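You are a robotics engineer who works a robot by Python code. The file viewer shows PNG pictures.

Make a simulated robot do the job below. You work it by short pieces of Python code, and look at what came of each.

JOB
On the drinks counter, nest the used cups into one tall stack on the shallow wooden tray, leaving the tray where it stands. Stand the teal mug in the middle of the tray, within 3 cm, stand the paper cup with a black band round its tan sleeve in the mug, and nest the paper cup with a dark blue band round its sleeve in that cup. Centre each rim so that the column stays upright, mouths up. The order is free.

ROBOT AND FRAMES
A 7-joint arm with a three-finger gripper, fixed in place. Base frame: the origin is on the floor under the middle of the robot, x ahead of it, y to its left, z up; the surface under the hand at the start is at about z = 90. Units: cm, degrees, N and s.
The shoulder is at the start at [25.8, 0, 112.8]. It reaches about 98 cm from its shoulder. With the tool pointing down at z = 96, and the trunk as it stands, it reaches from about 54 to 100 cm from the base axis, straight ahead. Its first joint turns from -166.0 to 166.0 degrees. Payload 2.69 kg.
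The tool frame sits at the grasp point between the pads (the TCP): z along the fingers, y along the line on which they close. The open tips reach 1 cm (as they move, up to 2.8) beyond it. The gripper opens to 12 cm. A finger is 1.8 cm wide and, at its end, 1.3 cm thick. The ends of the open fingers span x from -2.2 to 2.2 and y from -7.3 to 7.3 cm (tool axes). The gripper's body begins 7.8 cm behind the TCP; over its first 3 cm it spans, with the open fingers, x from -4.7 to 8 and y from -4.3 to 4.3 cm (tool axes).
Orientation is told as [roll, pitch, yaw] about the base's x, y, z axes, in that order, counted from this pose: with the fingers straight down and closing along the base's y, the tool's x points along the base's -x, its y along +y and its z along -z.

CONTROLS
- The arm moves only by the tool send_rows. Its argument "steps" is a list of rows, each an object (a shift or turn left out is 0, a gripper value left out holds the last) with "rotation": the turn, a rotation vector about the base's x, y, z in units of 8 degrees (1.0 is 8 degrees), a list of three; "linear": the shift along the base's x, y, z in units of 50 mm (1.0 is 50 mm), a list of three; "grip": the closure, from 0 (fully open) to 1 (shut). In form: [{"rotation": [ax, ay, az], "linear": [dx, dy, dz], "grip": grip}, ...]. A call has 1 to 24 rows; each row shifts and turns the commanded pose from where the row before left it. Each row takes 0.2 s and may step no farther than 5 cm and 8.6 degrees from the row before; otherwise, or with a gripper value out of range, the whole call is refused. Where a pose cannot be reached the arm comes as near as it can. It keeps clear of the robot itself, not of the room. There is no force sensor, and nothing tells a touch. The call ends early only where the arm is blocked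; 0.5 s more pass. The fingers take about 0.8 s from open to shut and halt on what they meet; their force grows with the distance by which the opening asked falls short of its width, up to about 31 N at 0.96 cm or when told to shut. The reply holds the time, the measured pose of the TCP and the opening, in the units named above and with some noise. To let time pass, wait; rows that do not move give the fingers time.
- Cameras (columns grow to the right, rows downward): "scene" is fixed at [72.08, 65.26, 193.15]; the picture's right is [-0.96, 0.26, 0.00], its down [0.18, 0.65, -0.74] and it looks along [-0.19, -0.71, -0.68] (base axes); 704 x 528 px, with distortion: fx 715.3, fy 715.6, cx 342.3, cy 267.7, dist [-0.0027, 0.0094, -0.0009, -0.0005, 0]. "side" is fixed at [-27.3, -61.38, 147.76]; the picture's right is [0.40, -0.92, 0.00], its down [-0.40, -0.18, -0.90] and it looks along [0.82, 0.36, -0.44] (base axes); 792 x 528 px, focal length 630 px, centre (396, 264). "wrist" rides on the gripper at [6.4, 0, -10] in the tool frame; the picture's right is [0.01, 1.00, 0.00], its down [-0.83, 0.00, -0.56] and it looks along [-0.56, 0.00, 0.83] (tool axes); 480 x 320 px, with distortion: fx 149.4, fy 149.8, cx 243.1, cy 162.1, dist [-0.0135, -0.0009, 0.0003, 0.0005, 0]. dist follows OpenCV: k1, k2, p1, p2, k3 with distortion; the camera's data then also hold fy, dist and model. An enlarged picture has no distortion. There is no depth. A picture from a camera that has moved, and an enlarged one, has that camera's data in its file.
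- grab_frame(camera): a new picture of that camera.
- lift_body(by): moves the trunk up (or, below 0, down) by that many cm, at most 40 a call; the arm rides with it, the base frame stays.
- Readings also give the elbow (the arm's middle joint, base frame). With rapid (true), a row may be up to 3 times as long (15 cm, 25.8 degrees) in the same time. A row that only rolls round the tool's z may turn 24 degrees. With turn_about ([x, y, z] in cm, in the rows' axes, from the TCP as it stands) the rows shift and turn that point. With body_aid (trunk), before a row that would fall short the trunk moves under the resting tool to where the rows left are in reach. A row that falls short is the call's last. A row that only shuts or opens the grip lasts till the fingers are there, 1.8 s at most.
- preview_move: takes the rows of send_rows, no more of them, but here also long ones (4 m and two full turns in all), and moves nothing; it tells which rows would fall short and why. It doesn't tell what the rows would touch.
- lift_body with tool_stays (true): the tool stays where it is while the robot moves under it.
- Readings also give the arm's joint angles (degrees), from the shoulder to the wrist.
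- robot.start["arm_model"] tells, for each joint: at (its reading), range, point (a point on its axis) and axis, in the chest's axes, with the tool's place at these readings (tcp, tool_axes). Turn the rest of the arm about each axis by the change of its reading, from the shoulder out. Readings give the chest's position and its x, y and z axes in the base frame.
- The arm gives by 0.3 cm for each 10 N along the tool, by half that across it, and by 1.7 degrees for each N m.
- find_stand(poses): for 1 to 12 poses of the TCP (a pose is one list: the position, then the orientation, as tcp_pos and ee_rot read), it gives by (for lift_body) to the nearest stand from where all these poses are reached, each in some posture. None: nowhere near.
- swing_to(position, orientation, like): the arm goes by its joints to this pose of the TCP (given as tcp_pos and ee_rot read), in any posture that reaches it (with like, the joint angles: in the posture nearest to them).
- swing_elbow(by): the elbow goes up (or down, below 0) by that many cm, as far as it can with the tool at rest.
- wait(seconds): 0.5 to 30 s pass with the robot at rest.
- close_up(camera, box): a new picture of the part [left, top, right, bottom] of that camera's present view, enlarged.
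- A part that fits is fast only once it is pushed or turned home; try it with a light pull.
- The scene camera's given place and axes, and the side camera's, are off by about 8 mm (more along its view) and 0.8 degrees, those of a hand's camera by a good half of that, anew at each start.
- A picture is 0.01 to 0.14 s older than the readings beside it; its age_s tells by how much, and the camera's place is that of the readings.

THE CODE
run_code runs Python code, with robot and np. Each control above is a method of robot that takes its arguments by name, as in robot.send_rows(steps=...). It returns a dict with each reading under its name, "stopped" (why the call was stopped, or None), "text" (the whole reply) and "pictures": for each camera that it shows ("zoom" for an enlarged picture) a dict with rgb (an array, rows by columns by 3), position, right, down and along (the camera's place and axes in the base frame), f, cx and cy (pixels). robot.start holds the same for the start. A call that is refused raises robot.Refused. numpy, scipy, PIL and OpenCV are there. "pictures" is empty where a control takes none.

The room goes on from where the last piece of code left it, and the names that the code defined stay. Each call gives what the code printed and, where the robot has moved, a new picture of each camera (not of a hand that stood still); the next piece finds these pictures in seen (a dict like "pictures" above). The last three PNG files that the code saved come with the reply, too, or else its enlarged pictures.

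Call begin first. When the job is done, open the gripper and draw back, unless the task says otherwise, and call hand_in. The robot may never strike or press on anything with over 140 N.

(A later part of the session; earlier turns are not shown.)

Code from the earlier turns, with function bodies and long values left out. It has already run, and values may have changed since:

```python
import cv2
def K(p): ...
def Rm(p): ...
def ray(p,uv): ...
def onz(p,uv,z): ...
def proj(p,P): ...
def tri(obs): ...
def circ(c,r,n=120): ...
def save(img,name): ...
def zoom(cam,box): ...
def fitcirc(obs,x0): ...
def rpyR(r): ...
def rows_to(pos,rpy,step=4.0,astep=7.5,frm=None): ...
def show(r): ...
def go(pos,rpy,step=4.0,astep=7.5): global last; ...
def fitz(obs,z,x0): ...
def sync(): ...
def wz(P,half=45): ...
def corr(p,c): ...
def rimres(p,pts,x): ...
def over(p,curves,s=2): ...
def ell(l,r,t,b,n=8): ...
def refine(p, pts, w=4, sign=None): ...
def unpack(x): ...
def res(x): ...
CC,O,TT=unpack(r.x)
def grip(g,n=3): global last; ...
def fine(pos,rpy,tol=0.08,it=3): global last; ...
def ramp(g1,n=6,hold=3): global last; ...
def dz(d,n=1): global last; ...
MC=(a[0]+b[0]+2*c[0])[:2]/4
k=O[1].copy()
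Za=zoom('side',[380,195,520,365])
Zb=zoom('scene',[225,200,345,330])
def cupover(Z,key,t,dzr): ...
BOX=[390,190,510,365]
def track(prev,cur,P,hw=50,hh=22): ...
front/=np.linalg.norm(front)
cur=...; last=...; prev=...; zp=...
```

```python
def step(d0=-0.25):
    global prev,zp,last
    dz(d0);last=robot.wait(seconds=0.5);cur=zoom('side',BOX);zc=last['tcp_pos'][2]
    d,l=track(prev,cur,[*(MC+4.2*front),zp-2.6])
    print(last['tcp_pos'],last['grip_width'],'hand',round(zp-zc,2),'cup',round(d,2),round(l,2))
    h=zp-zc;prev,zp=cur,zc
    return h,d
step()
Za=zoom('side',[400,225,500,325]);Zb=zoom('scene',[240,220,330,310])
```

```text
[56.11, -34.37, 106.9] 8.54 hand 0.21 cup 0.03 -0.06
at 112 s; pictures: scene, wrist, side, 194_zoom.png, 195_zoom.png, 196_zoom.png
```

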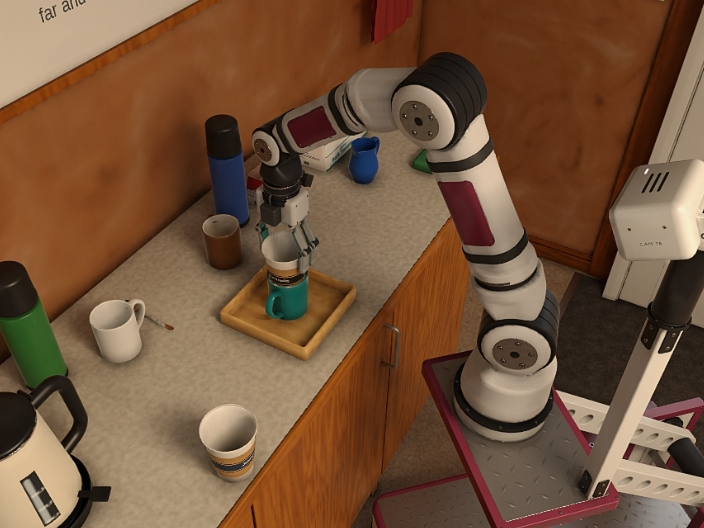

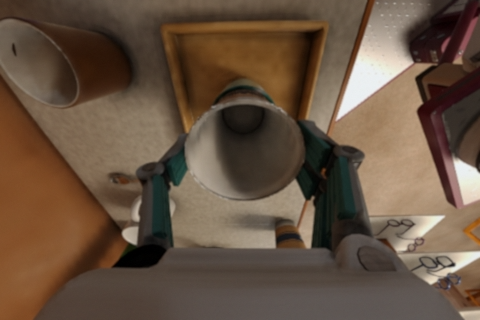

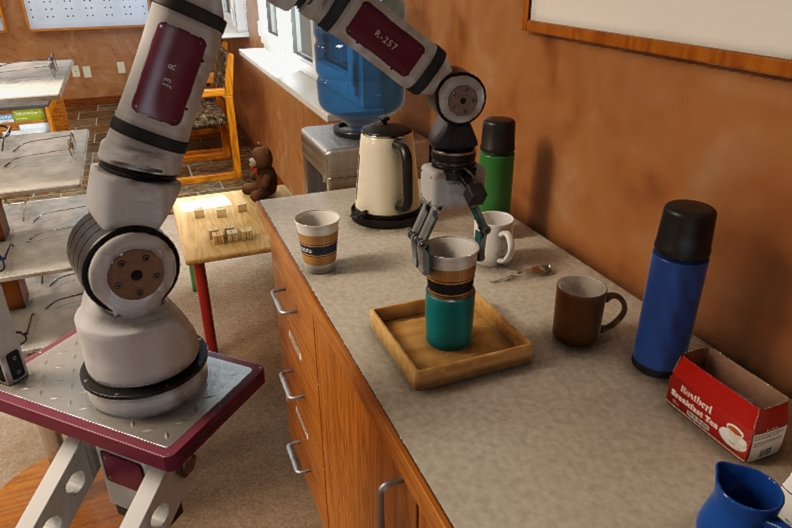

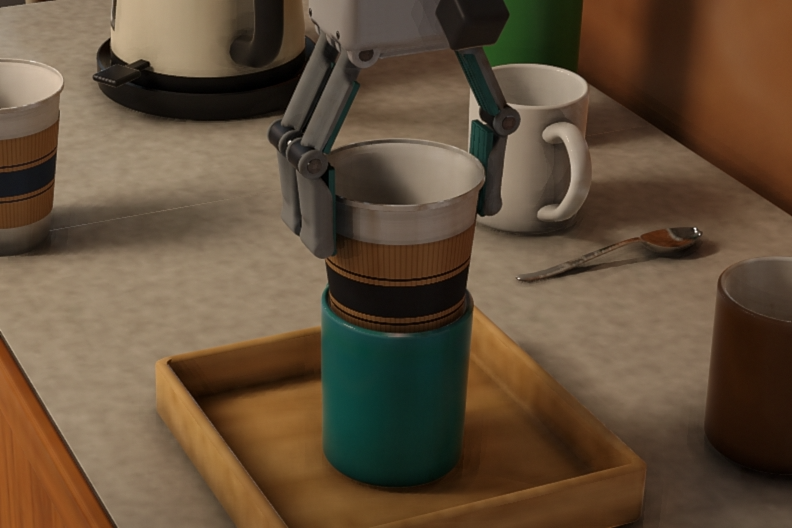

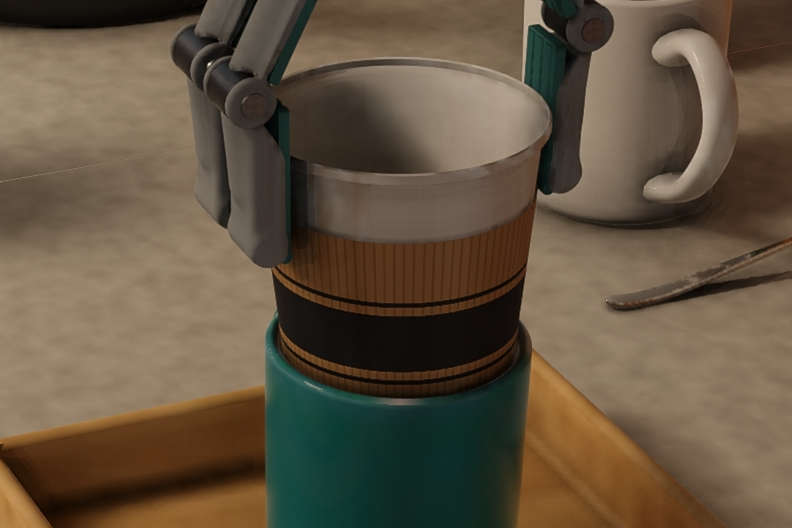

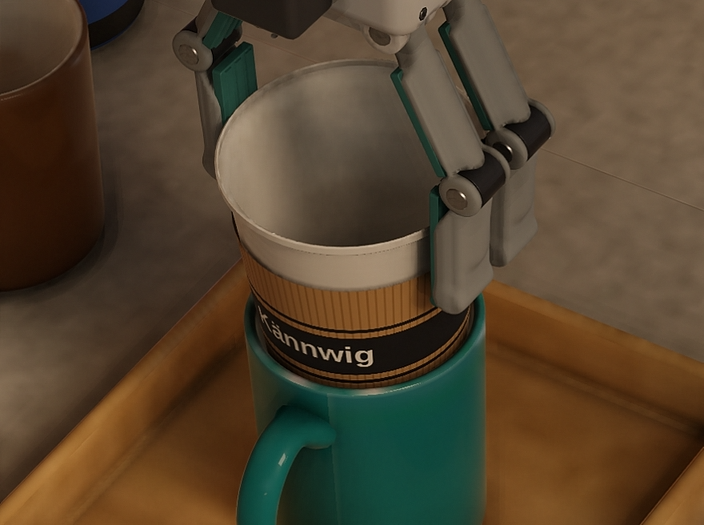

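```python
last=robot.send_rows(steps=[{'linear':[0,-0.2/5,0]},{}]);show(last)
ramp(1-9.6/12,3,1);ramp(0,3,2)
go([MC[0],MC[1],117],[0,0,44],step=1.5)
last=robot.wait(seconds=1.0);show(last)
Wk3=wz([MC[0],MC[1],107.3],55)
Zd4=zoom('side',[385,220,515,365]);Zs4=zoom('scene',[230,220,340,330])
```

```text
t 112.3 tcp [56.25, -34.58, 106.62] rot [-0.1, 0.2, 43.6] w 8.52 q [31.5, 19.5, -20.9, 109.5, 8.5, 52.3, -100.1] stopped None
t 113.3 tcp [56.13, -34.66, 106.74] rot [0.0, 0.2, 43.6] w 9.6 q [31.6, 19.6, -21.0, 109.2, 8.5, 52.6, -100.1] stopped None
t 115.1 tcp [56.16, -34.65, 106.73] rot [0.2, 0.3, 43.4] w 11.95 q [31.5, 19.8, -20.9, 109.1, 8.4, 52.8, -100.0] stopped None
t 117.0 tcp [56.42, -34.58, 116.95] rot [0.1, 0.3, 43.4] w 11.95 q [30.5, 13.6, -21.5, 99.3, 5.0, 68.2, -96.9] stopped None
t 118.0 tcp [56.4, -34.58, 116.9] rot [0.2, 0.3, 43.4] w 11.95 q [30.6, 13.6, -21.5, 99.3, 5.1, 68.2, -97.0] stopped None
at 118 s; pictures: scene, wrist, side, 204_zoom.png, 205_zoom.png, 206_zoom.png
```

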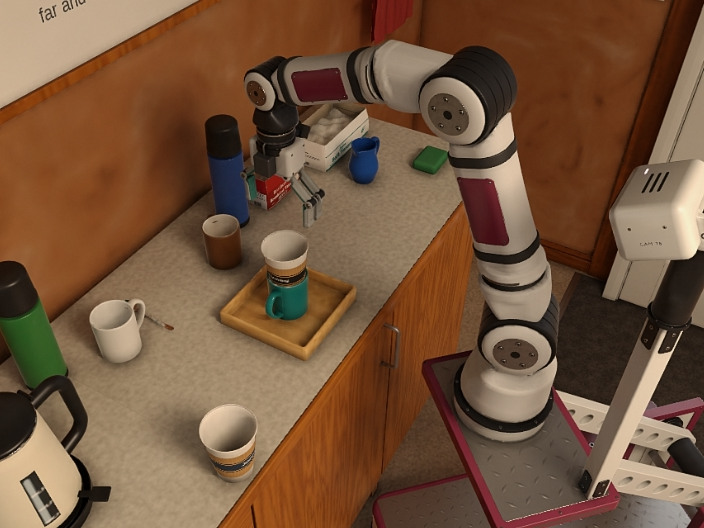

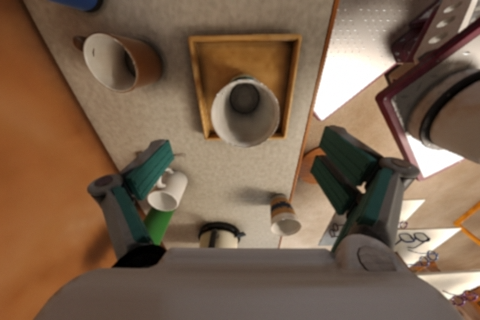

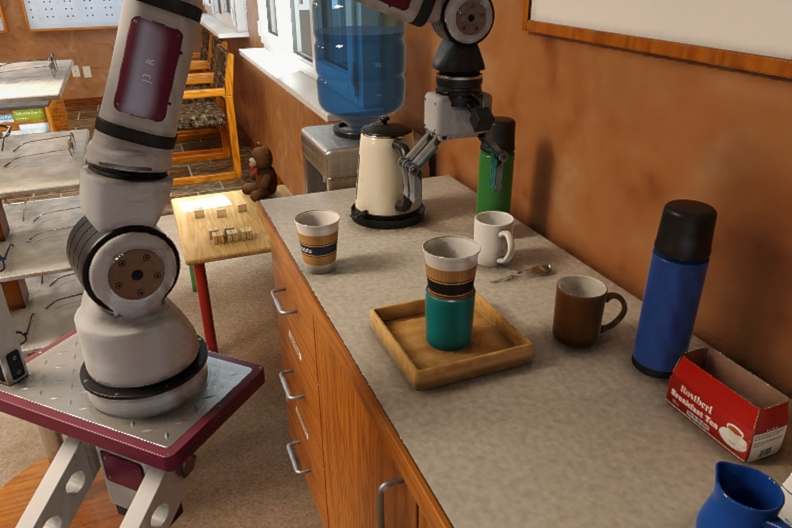

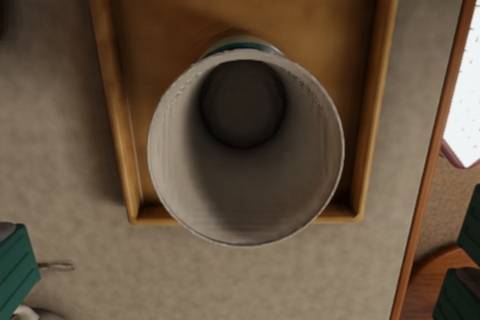

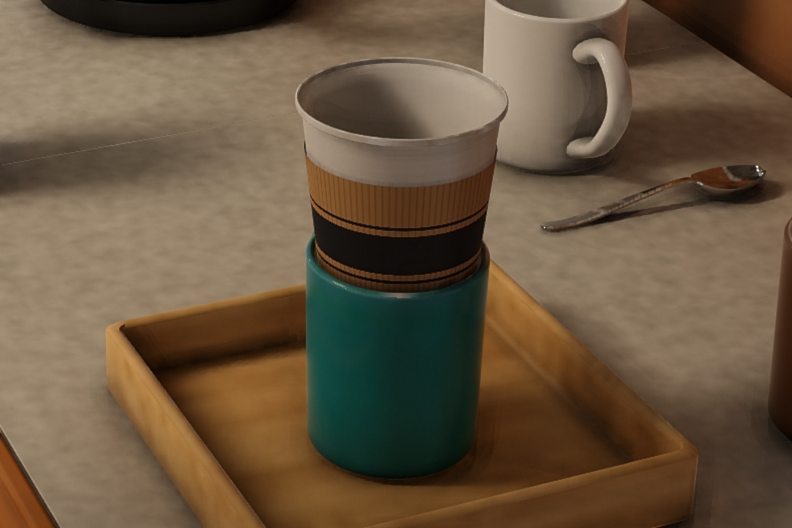

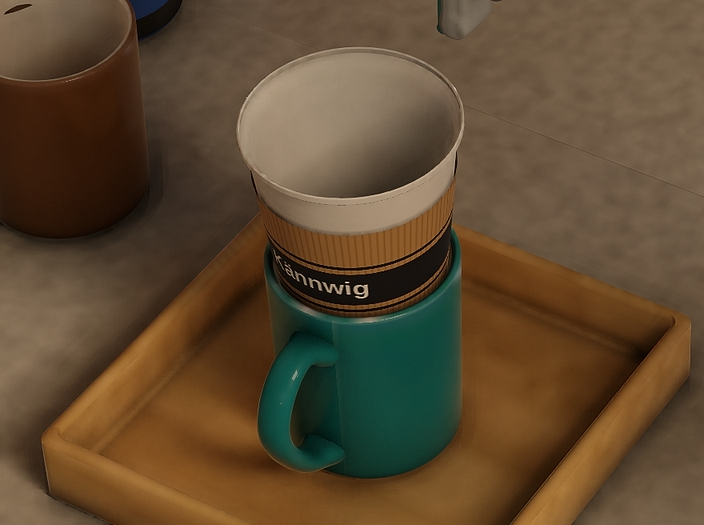

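```python
ob=[(corr(Wk3,CC['w']),ell(147,345,48,247)),(corr(Zd4,CC['d']),[(295,99),(509,102),(402,57),(402,145),(326,69),(478,71),(326,131),(478,133)]),(corr(Zs4,CC['s']),[(236,131),(465,121),(352,46),(347,205),(270,73),(432,68),(270,185),(432,178)])]
KC,e=fitcirc(ob,[56,-34.6,107.3,4.5]);print(KC,e,'mug',MC)
for o in ob: print(fitz([o],KC[2],[56,-34.6,4.5]))
b=O[2].copy()
go([62,-18,117],[0,0,44],step=3)
go([b[0],b[1],112],[0,0,44],step=3)
go([b[0],b[1],105],[0,0,44],step=2); fine([b[0],b[1],105],[0,0,44],tol=0.12,it=2)
last=robot.wait(seconds=0.5);show(last)
w=wz([b[0],b[1],b[2]],70)
save(over(corr(w,CC['w']),[circ(b[:3],b[3],50)]),'o.png')
```

```text
[ 56.32 -34.52 107.31   4.53] 0.28 mug [ 56.11 -34.67]
(array([ 56.33, -34.47,   4.49]), np.float64(0.02))
(array([ 56.3 , -34.56,   4.45]), np.float64(0.09))
(array([ 56.31, -34.57,   4.64]), np.float64(0.19))
t 120.2 tcp [62.22, -18.17, 116.72] rot [0.2, 0.3, 43.4] w 11.95 q [14.8, 5.5, -12.6, 109.4, 1.1, 65.5, -71.4] stopped None
t 122.1 tcp [72.49, -1.29, 112.05] rot [0.1, 0.4, 43.5] w 11.95 q [-3.3, 16.2, -5.8, 103.2, 1.6, 61.0, -46.6] stopped None
t 123.2 tcp [72.53, -1.35, 104.86] rot [0.3, 0.3, 43.6] w 11.95 q [-2.7, 21.0, -5.3, 109.1, 2.4, 50.3, -47.3] stopped None
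t 124.7 tcp [72.41, -1.44, 105.06] rot [-0.2, 0.1, 44.1] w 11.95 q [-2.6, 20.6, -5.3, 109.5, 2.2, 49.9, -47.8] stopped None
t 125.2 tcp [72.41, -1.44, 105.06] rot [-0.2, 0.1, 44.1] w 11.95 q [-2.6, 20.6, -5.3, 109.5, 2.2, 49.9, -47.8] stopped None
at 125 s; pictures: scene, wrist, side, o.png
```

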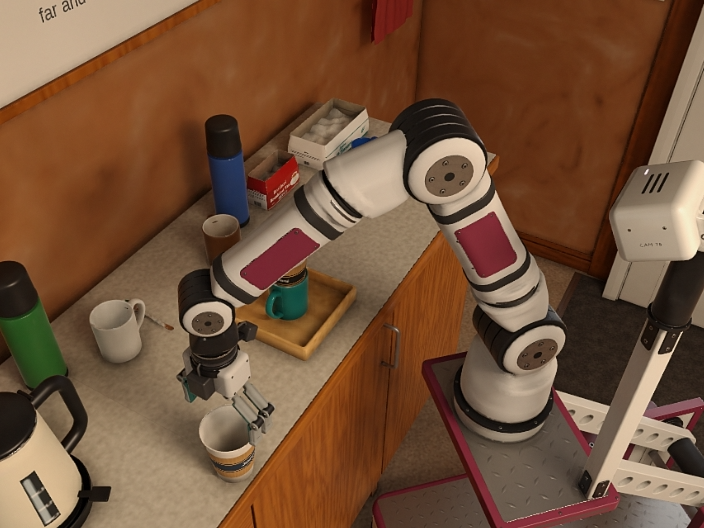

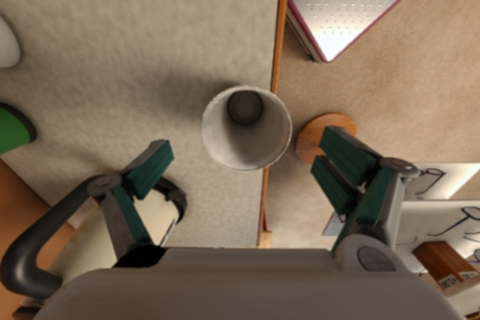

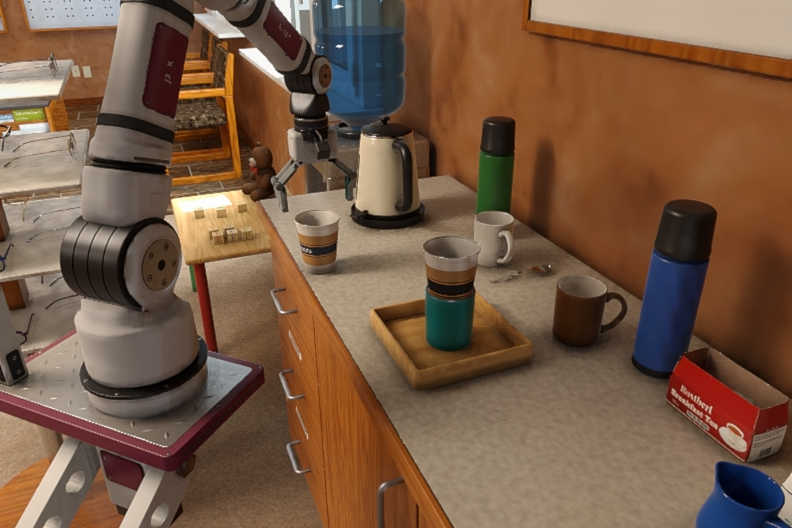

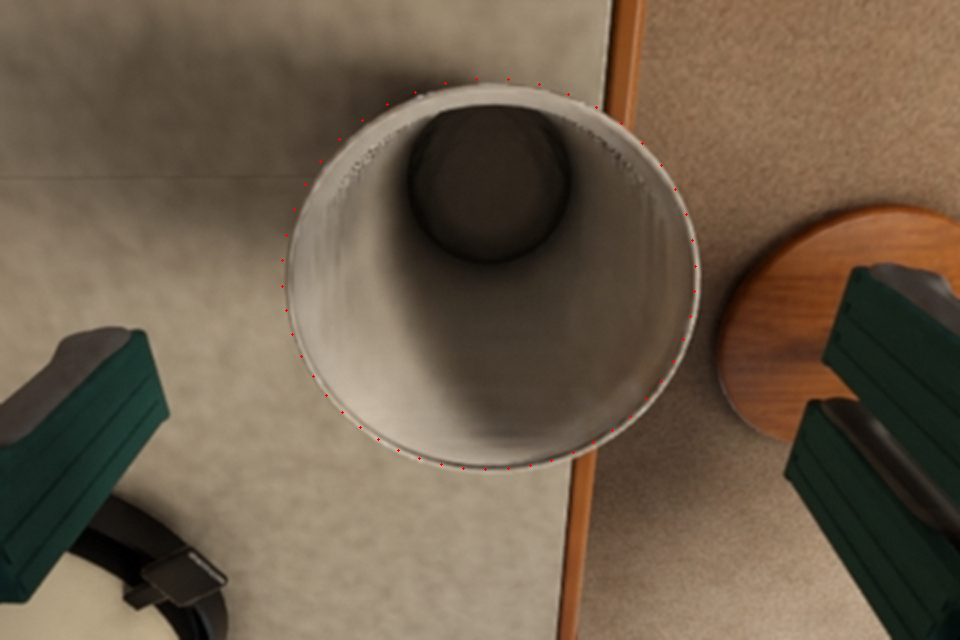

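```python
bx=[b[0]-0.03,b[1]+0.08]
go([*bx,101.8],[0,0,44],step=1.1); fine([*bx,101.8],[0,0,44],tol=0.12,it=2)
ramp(0.2,4,2)
ramp(1-9.2/12,1,1);ramp(1-8.8/12,1,1);ramp(1-8.45/12,1,3)
zgb=last['tcp_pos'][2];tb=np.array(last['tcp_pos'])
Wb0=wz([b[0],b[1],b[2]],70)
Za=zoom('side',[265,175,375,285]);Zb=zoom('scene',[175,380,295,490])
```

```text
t 126.3 tcp [72.4, -1.57, 101.73] rot [-0.2, 0.2, 44.1] w 11.95 q [-2.2, 23.4, -5.0, 111.5, 2.5, 45.1, -48.2] stopped None
t 128.3 tcp [72.37, -1.45, 101.76] rot [0.0, -0.3, 44.1] w 11.95 q [-1.8, 23.2, -4.7, 111.6, 3.0, 45.0, -48.6] stopped None
t 130.5 tcp [72.36, -1.44, 101.72] rot [0.1, -0.2, 44.1] w 9.53 q [-1.9, 23.3, -4.7, 111.5, 3.0, 45.2, -48.6] stopped None
t 131.1 tcp [72.23, -1.4, 101.82] rot [0.1, -0.1, 44.1] w 9.17 q [-1.9, 23.3, -4.7, 111.5, 2.9, 45.3, -48.5] stopped None
t 131.7 tcp [72.36, -1.45, 101.88] rot [0.1, -0.1, 44.1] w 8.81 q [-1.9, 23.3, -4.7, 111.5, 2.9, 45.3, -48.5] stopped None
t 133.1 tcp [72.34, -1.43, 101.87] rot [0.1, -0.1, 44.0] w 8.47 q [-2.0, 23.3, -4.8, 111.5, 2.8, 45.3, -48.3] stopped None
at 133 s; pictures: scene, wrist, side, 228_zoom.png, 229_zoom.png, 230_zoom.png
```

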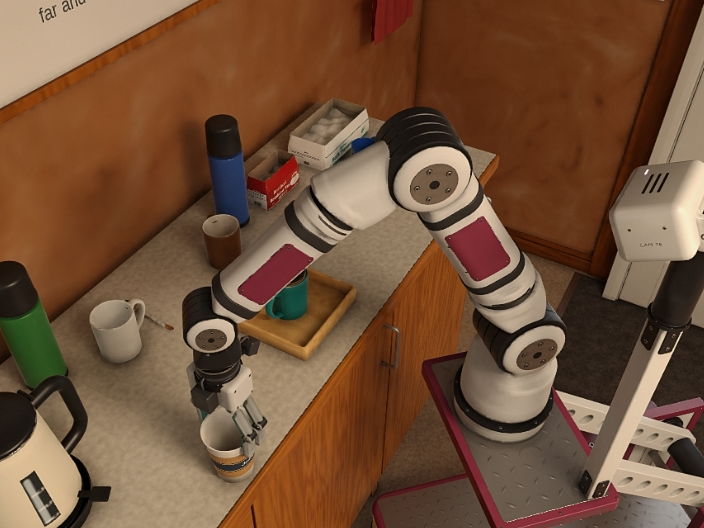

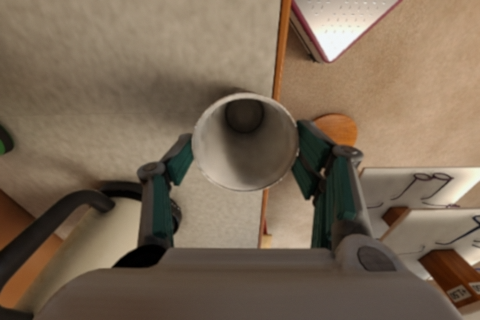

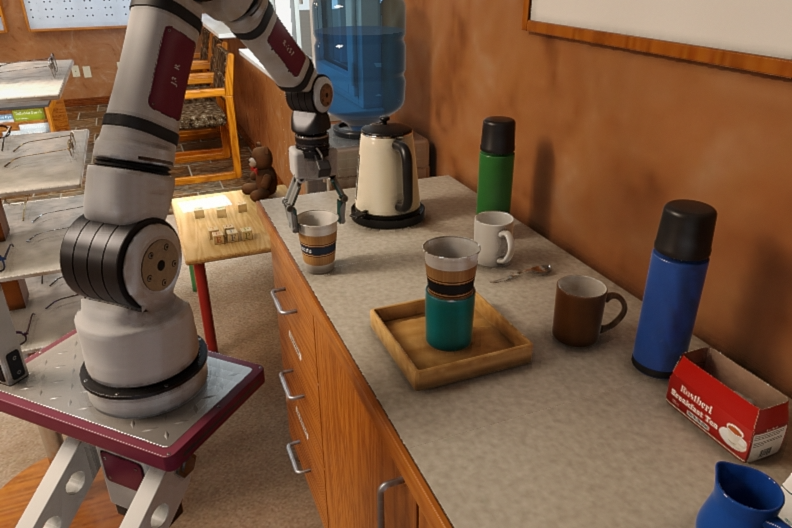

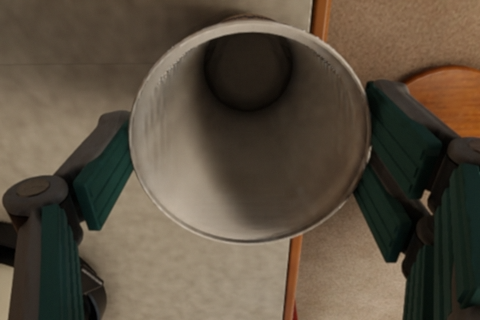

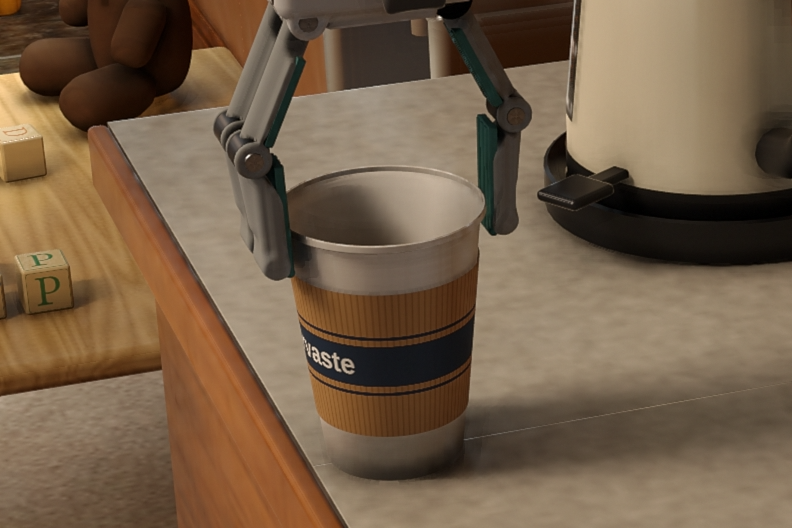

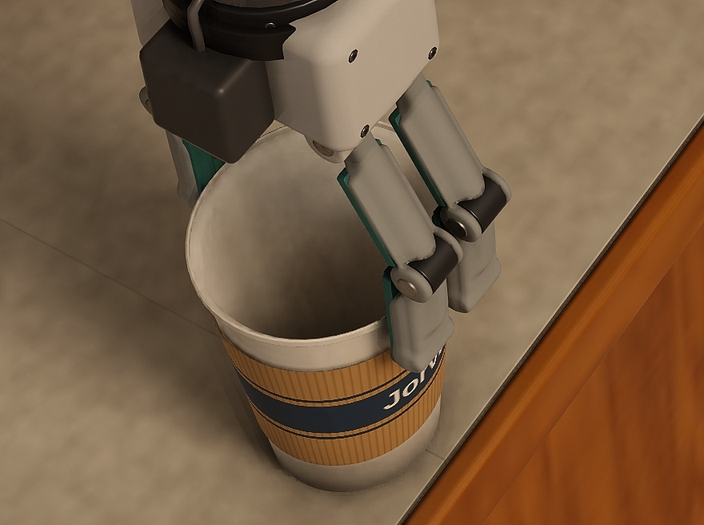

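```python
go([*bx,103.8],[0,0,44],step=0.7)
last=robot.wait(seconds=1.0);show(last)
Wb1b=wz(np.array(last['tcp_pos'])+[0,0,b[2]-zgb],70)
Za=zoom('side',[265,175,375,285])
```

```text
t 134.1 tcp [72.24, -1.36, 103.81] rot [0.1, -0.1, 44.0] w 8.47 q [-2.1, 21.4, -4.8, 110.5, 2.5, 48.2, -48.0] stopped None
t 135.1 tcp [72.23, -1.36, 103.79] rot [0.1, -0.1, 44.0] w 8.47 q [-2.1, 21.5, -4.8, 110.5, 2.5, 48.2, -48.0] stopped None
at 135 s; pictures: scene, wrist, side, 235_zoom.png, 236_zoom.png
```

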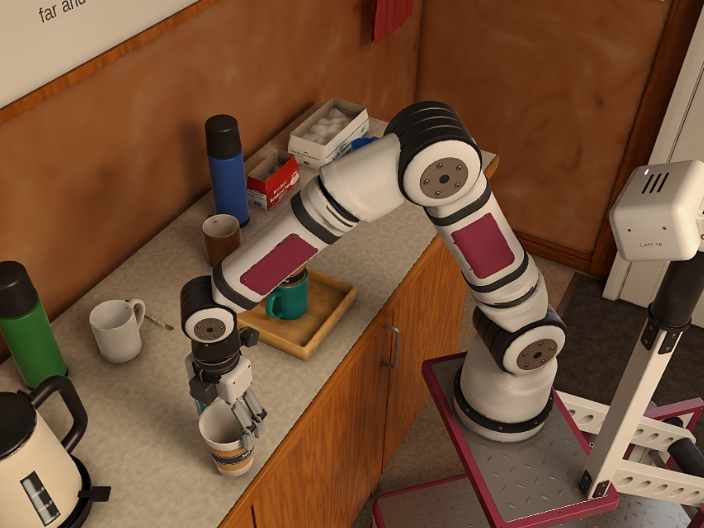

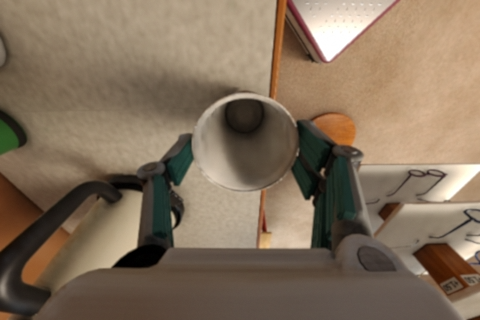

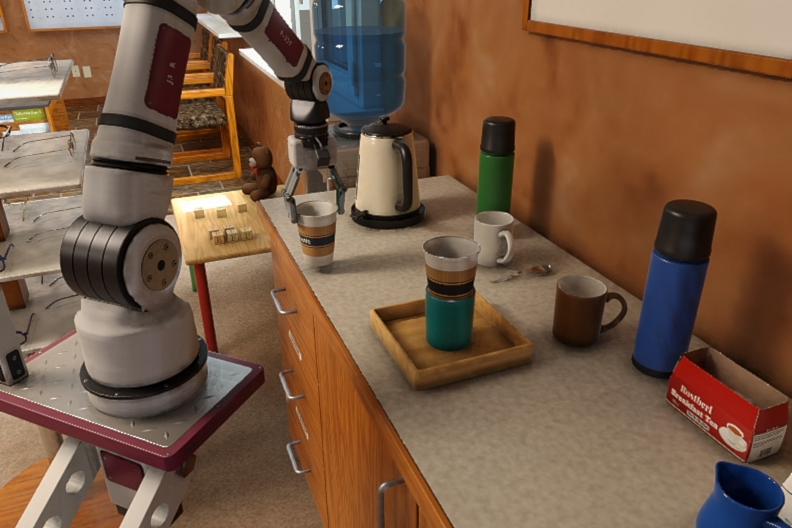

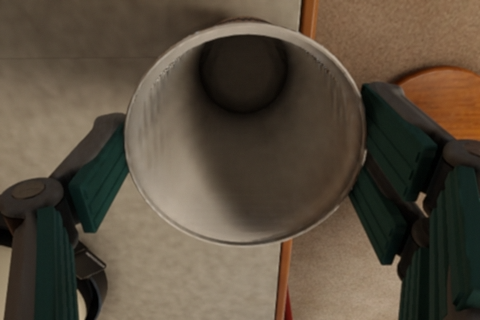

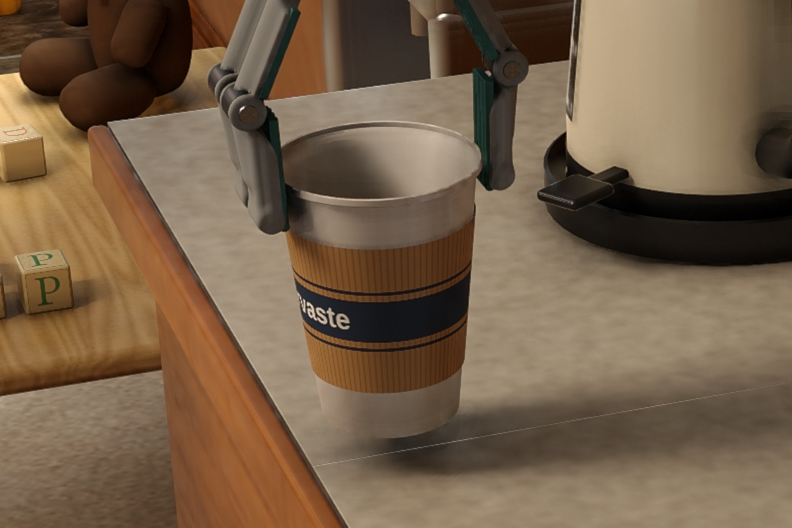

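```python
go([72,-5,110],[0,0,44],step=1.3)
go([67,-16,121.7],[0,0,44],step=1.6)
P=[(MC[0]+KC[0])/2,(MC[1]+KC[1])/2]
go([*P,121.7],[0,0,44],step=1.6)
go([*P,120.3],[0,0,44],step=0.7);fine([*P,120.3],[0,0,44],tol=0.12,it=2)
last=robot.wait(seconds=0.5);show(last)
Za=zoom('side',[380,145,530,365]);Zb=zoom('scene',[215,165,345,330])
def cupover2(Z,key,t,dzr):
    t=np.array(t)
    return over(corr(Z,CC[key]),[circ(t+[0,0,dzr],4.5,50),circ(t+[0,0,dzr-10.97],3.0,40),circ(KC[:3],4.5,40),circ([MC[0],MC[1],100.1],3.96,40)])
save(cupover2(Za,'d',last['tcp_pos'],b[2]-zgb),'o1.png');save(cupover2(Zb,'s',last['tcp_pos'],b[2]-zgb),'o2.png')
```

```text
t 136.8 tcp [71.86, -5.0, 110.15] rot [0.1, -0.1, 44.0] w 8.47 q [1.5, 16.6, -5.8, 106.1, 2.1, 57.4, -52.2] stopped None
t 139.3 tcp [66.97, -16.05, 121.5] rot [0.2, -0.2, 44.1] w 8.47 q [11.9, 8.7, -11.0, 97.2, 1.9, 74.3, -67.3] stopped None
t 142.6 tcp [56.25, -34.75, 121.67] rot [0.2, -0.1, 44.0] w 8.47 q [30.9, 11.9, -21.4, 93.4, 4.6, 75.7, -97.1] stopped None
t 144.0 tcp [56.17, -34.7, 120.34] rot [0.1, 0.0, 44.0] w 8.47 q [31.0, 12.2, -21.3, 95.4, 4.6, 73.4, -97.2] stopped None
t 144.5 tcp [56.17, -34.69, 120.33] rot [0.2, 0.0, 44.0] w 8.47 q [31.0, 12.2, -21.3, 95.4, 4.6, 73.4, -97.2] stopped None
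t 145.0 tcp [56.17, -34.7, 120.33] rot [0.2, 0.0, 44.0] w 8.47 q [31.0, 12.2, -21.3, 95.4, 4.6, 73.4, -97.2] stopped None
at 145 s; pictures: scene, wrist, side, o1.png, o2.png
```

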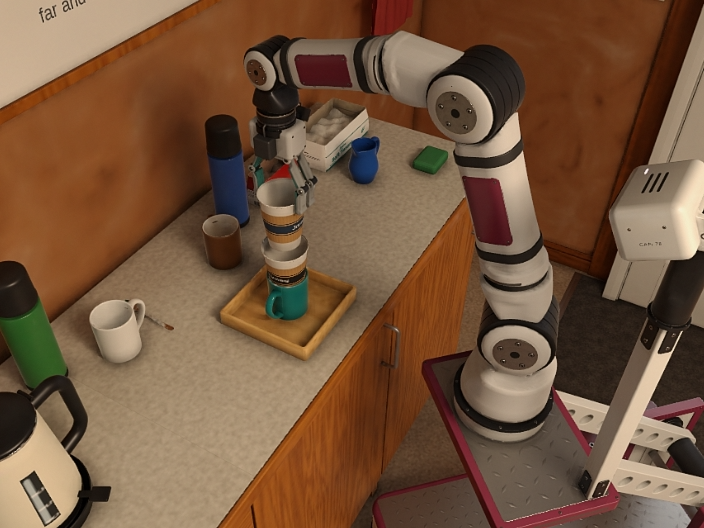

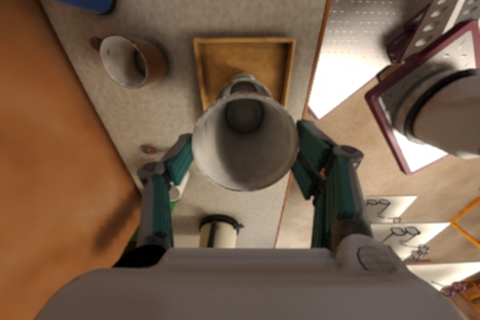

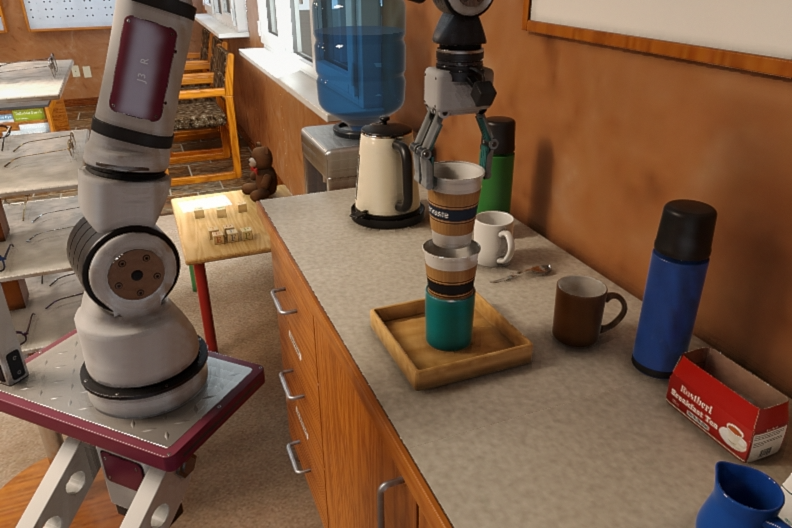

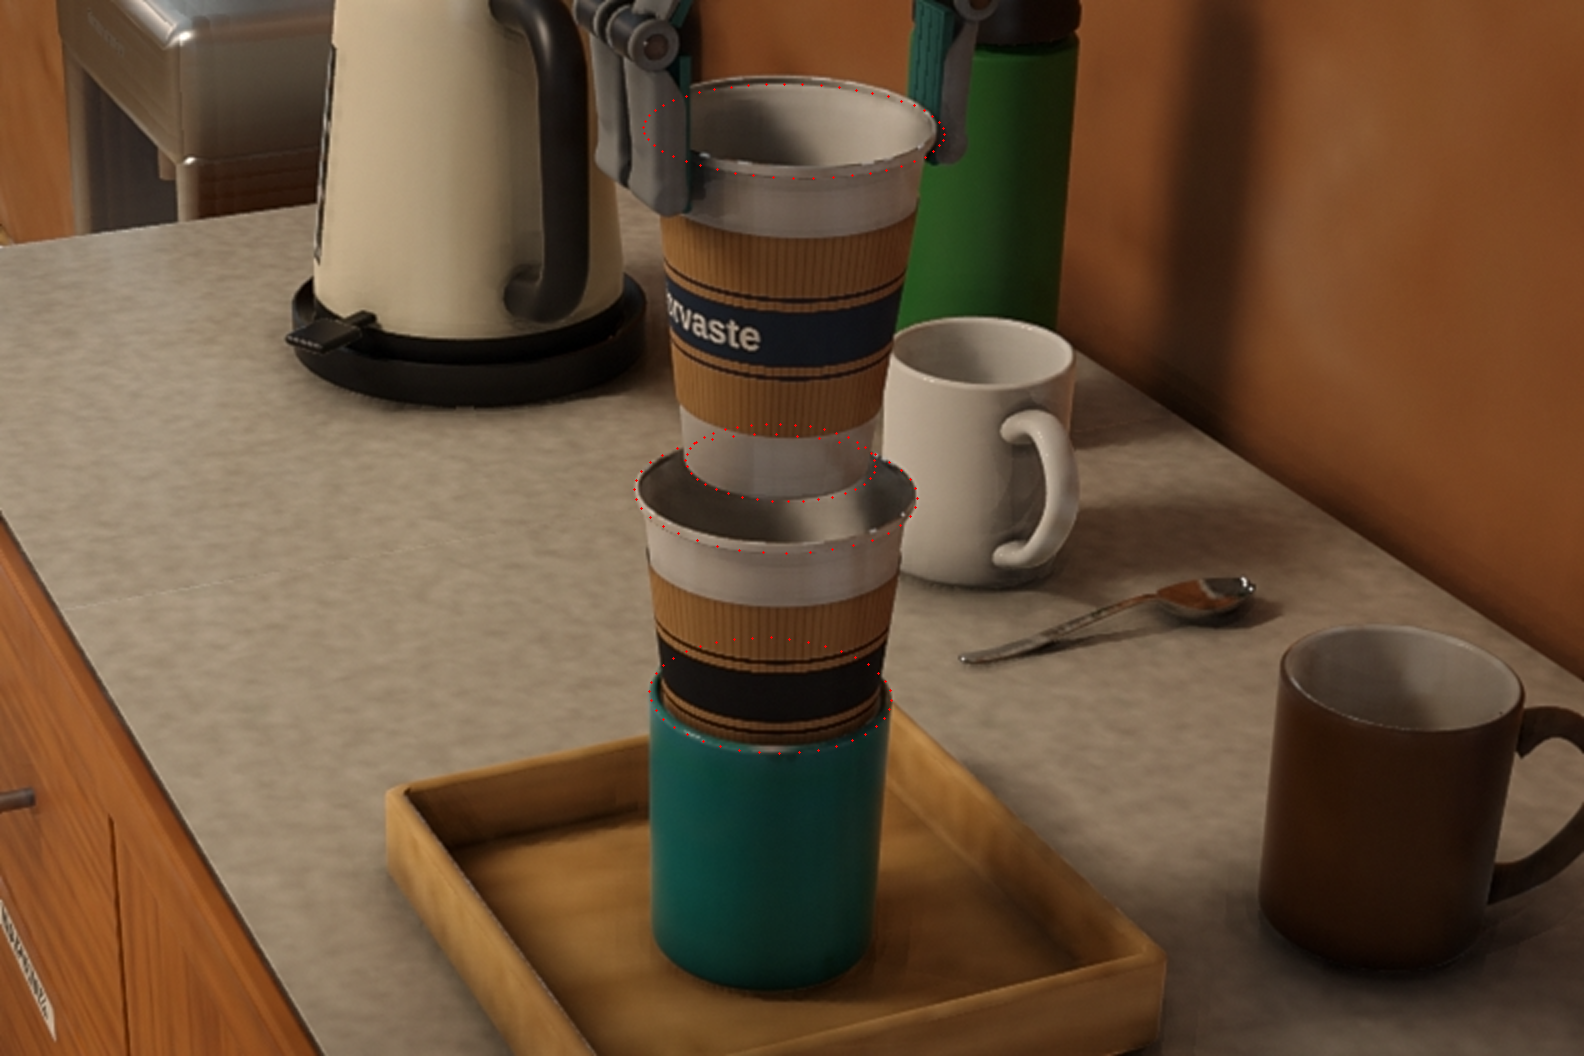

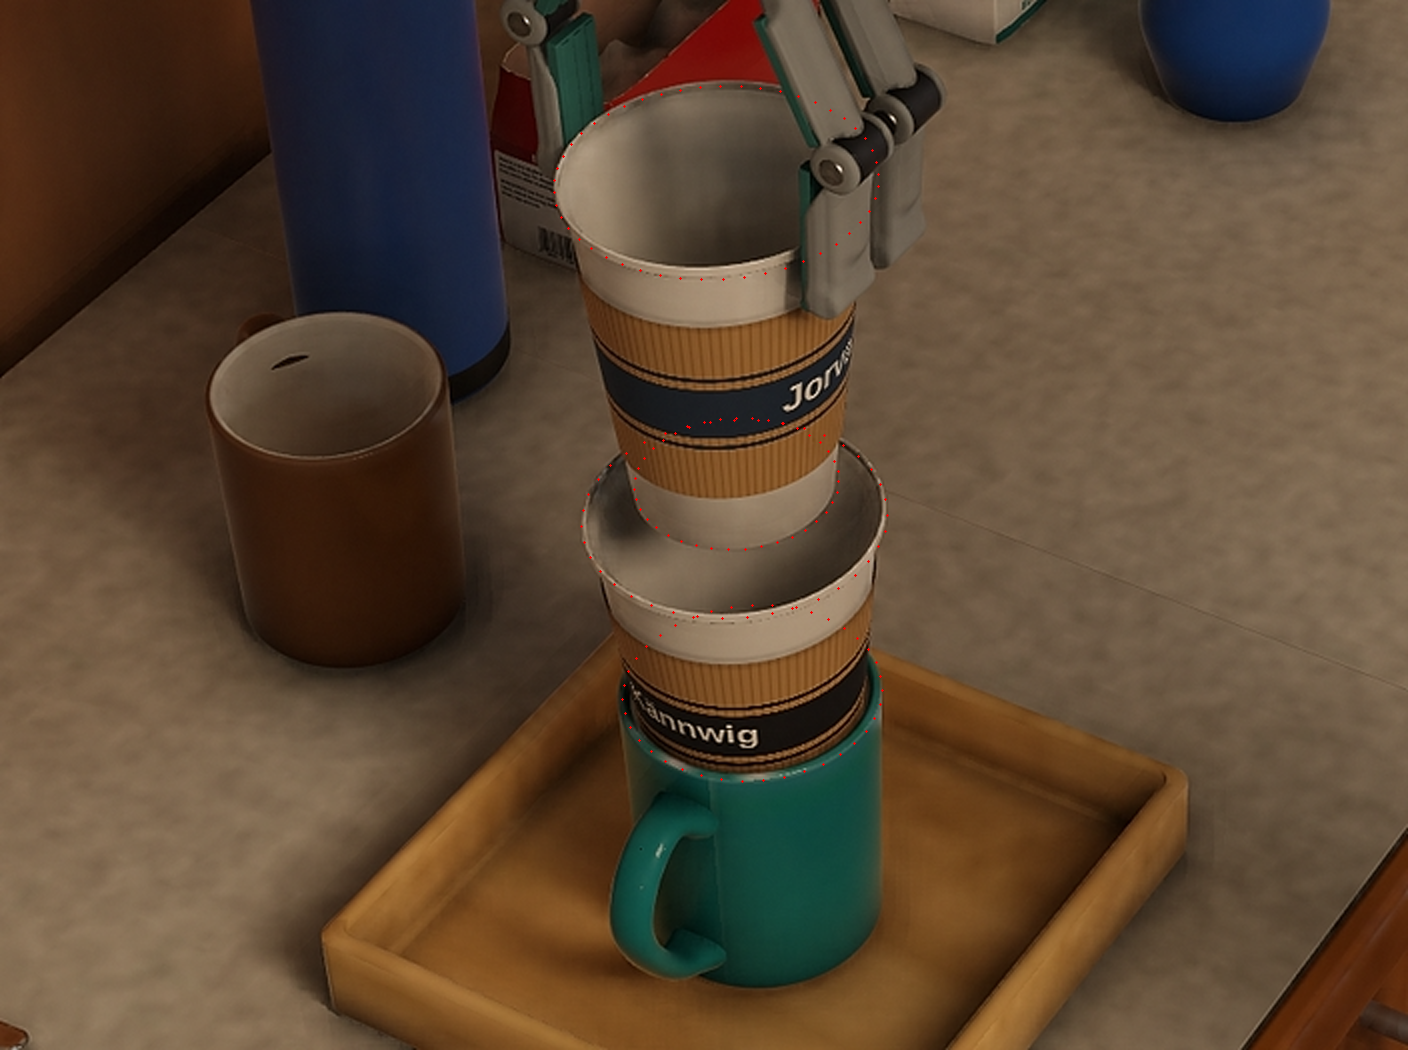

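```python
dz(-7.3,12);last=robot.wait(seconds=0.5);show(last)
BOX=[400,200,505,320]
prev=zoom('side',BOX);zp=last['tcp_pos'][2]
def step(d0=-0.3):
    global prev,zp,last
    dz(d0);last=robot.wait(seconds=0.5);cur=zoom('side',BOX);zc=last['tcp_pos'][2]
    d,l=track(prev,cur,[*(MC+4.5*front),zp-0.9],hw=55,hh=18)
    print(last['tcp_pos'],last['grip_width'],'hand',round(zp-zc,2),'cup',round(d,2),round(l,2))
    h=zp-zc;prev,zp=cur,zc
    return h,d
for i in range(7):
    h,d=step()
    if d<0.4*h or h<0.05 or zp<110.0: break
save(prev['rgb'],'o1.png');save(zoom('scene',[235,205,335,305])['rgb'],'o2.png')
```

```text
t 148.3 tcp [56.24, -34.41, 113.02] rot [0.2, 0.0, 44.0] w 8.47 q [31.5, 15.3, -20.7, 103.8, 6.1, 62.1, -98.4] stopped None
[56.26, -34.68, 112.61] 8.47 hand 0.41 cup 0.32 0.04
[56.25, -34.66, 112.23] 8.47 hand 0.38 cup 0.39 0.04
[56.23, -34.7, 111.99] 8.47 hand 0.24 cup 0.32 -0.07
[56.16, -34.62, 111.73] 8.47 hand 0.26 cup 0.29 -0.04
[55.98, -34.64, 111.28] 8.47 hand 0.45 cup 0.32 0.11
[56.15, -34.57, 111.21] 8.47 hand 0.07 cup 0.21 -0.07
[56.24, -34.75, 110.92] 8.47 hand 0.29 cup 0.25 0.0
at 156 s; pictures: scene, wrist, side, o1.png, o2.png
```

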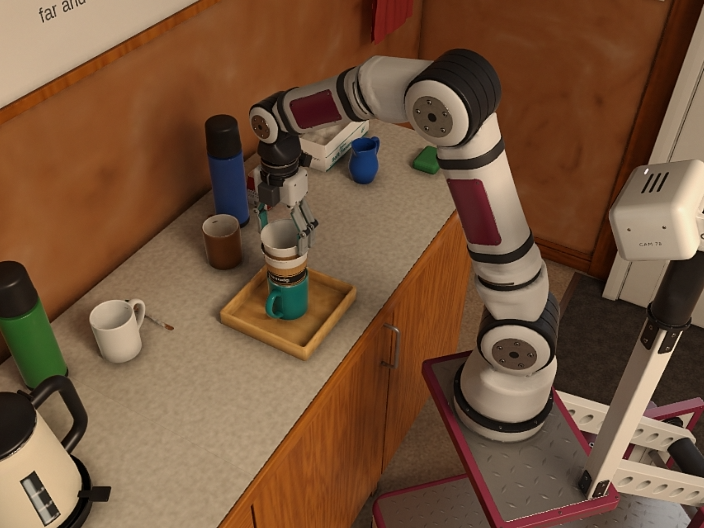

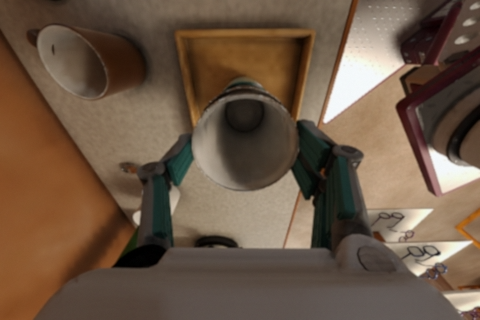

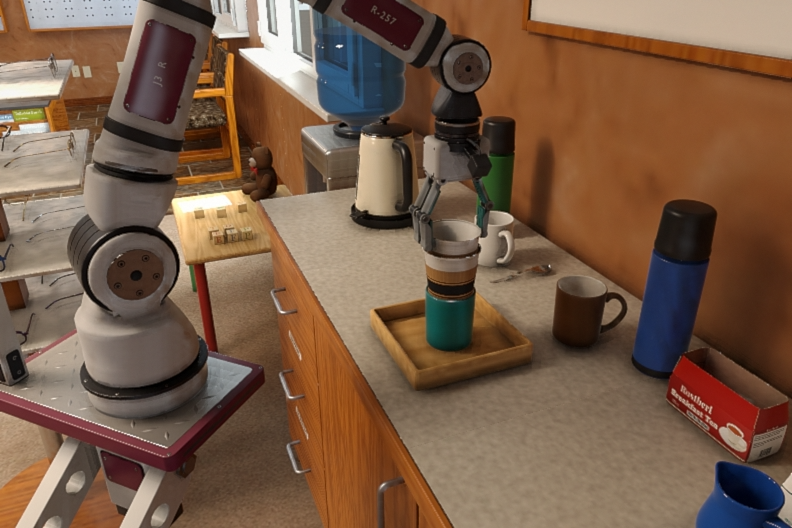

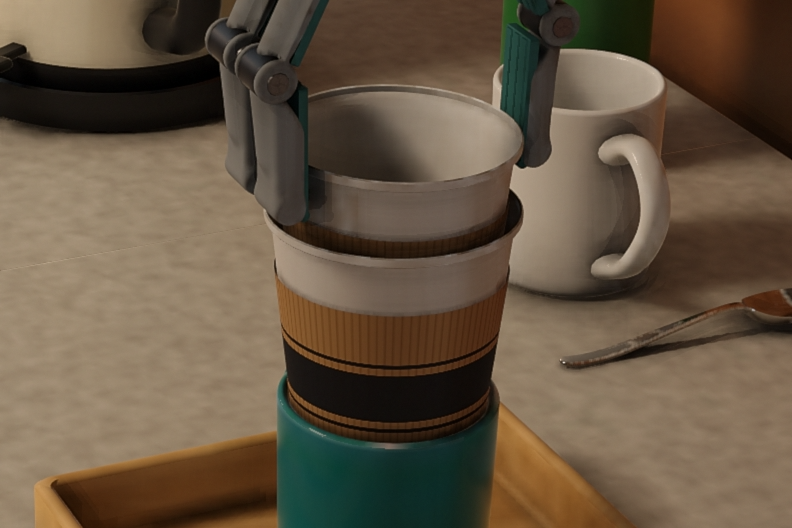

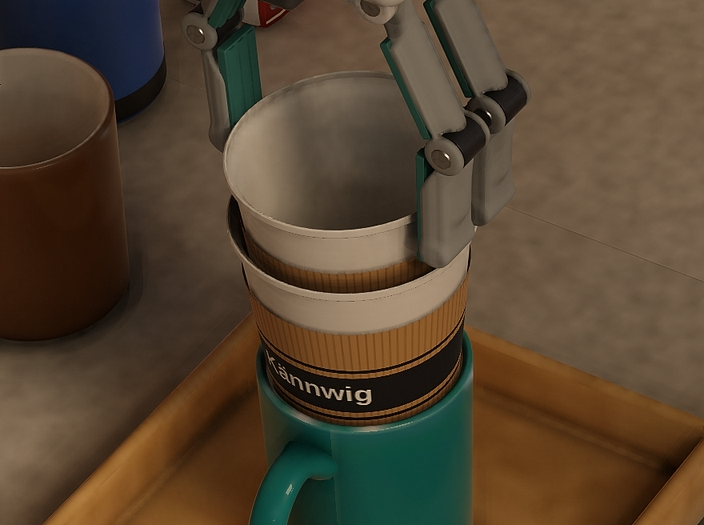

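```python
for i in range(5):
    h,d=step(-0.25)
    if d<0.08 or zp<109.95: break
save(prev['rgb'],'o1.png');save(zoom('scene',[235,205,335,305])['rgb'],'o2.png')
```

```text
[56.06, -34.8, 110.56] 8.5 hand 0.36 cup 0.24 0.0
[56.2, -34.66, 110.48] 8.57 hand 0.08 cup 0.14 0.0
[56.11, -34.71, 110.14] 8.6 hand 0.34 cup 0.11 -0.04
[56.14, -34.64, 109.97] 8.64 hand 0.17 cup 0.01 -0.11
at 160 s; pictures: scene, wrist, side, o1.png, o2.png
```

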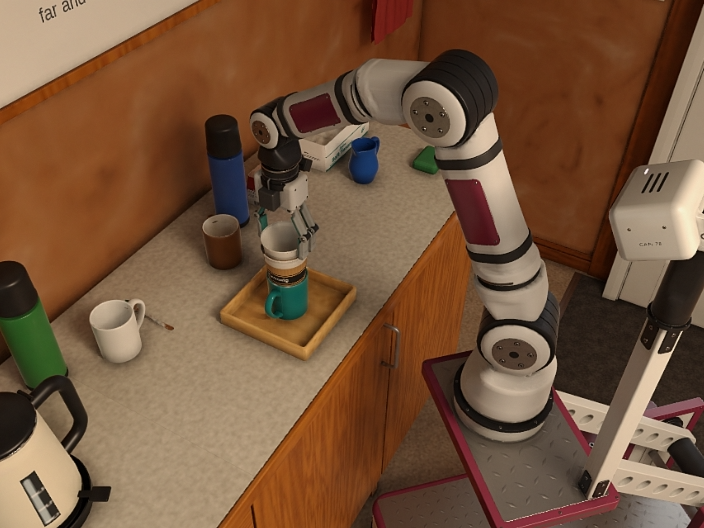

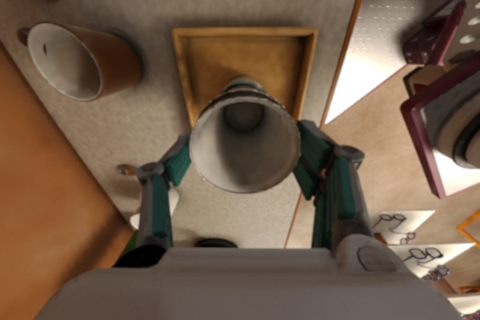

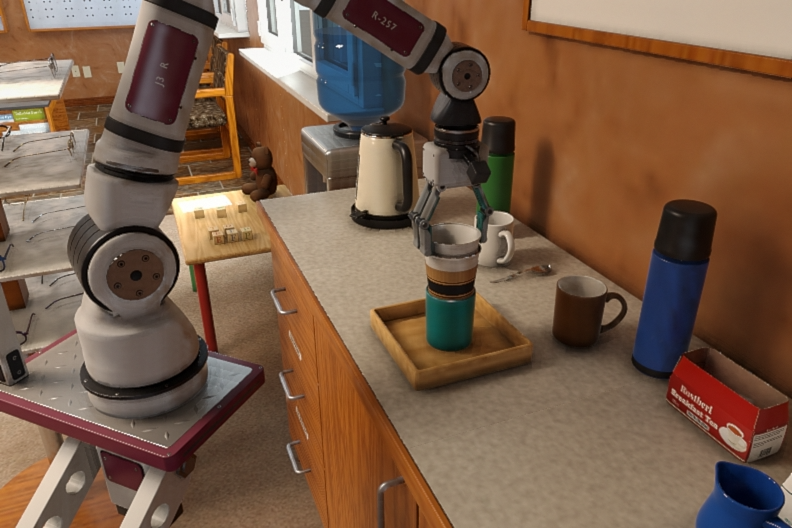

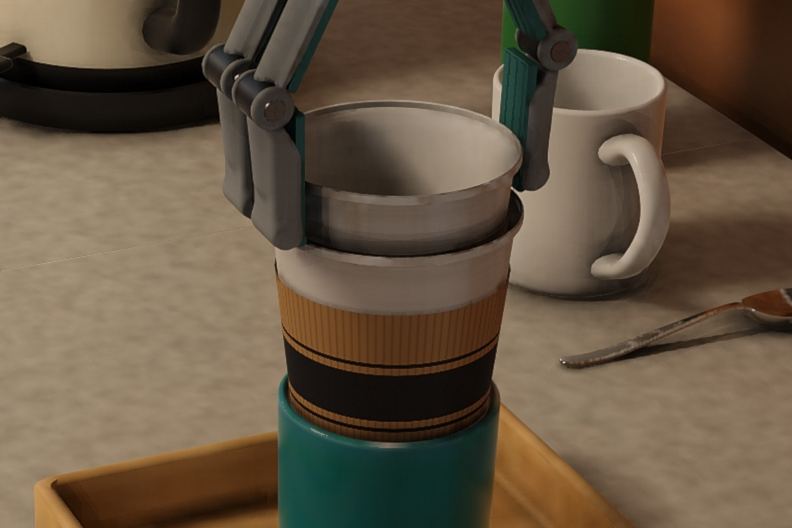

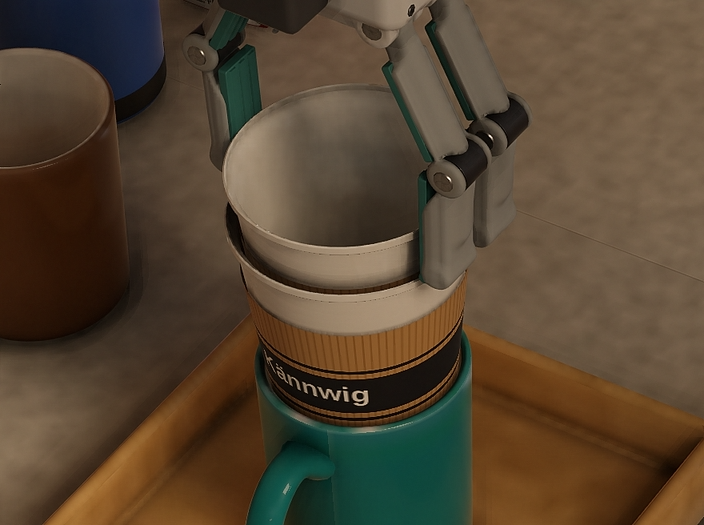

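```python
ramp(1-9.6/12,3,1);ramp(0,3,2)
go([P[0],P[1],120],[0,0,44],step=1.5)
last=robot.wait(seconds=1.5);show(last)
Wf=wz([MC[0],MC[1],109.5],55)
Zd5=zoom('side',[360,210,545,395]);Zs5=zoom('scene',[210,205,370,365])
```

```text
t 160.7 tcp [56.14, -34.53, 109.84] rot [0.2, 0.0, 44.0] w 9.58 q [32.0, 17.1, -20.3, 106.9, 6.9, 57.4, -99.2] stopped None
t 162.5 tcp [56.14, -34.57, 109.92] rot [0.0, -0.2, 44.1] w 11.99 q [32.2, 17.0, -20.2, 106.9, 7.2, 57.2, -99.5] stopped None
t 164.4 tcp [56.06, -34.75, 119.85] rot [0.0, -0.2, 44.1] w 11.99 q [31.8, 12.2, -20.6, 95.8, 4.7, 72.7, -97.4] stopped None
t 165.9 tcp [56.06, -34.74, 119.81] rot [0.0, -0.2, 44.1] w 11.99 q [31.8, 12.3, -20.6, 95.8, 4.7, 72.6, -97.4] stopped None
at 166 s; pictures: scene, wrist, side, 292_zoom.png, 293_zoom.png, 294_zoom.png
```

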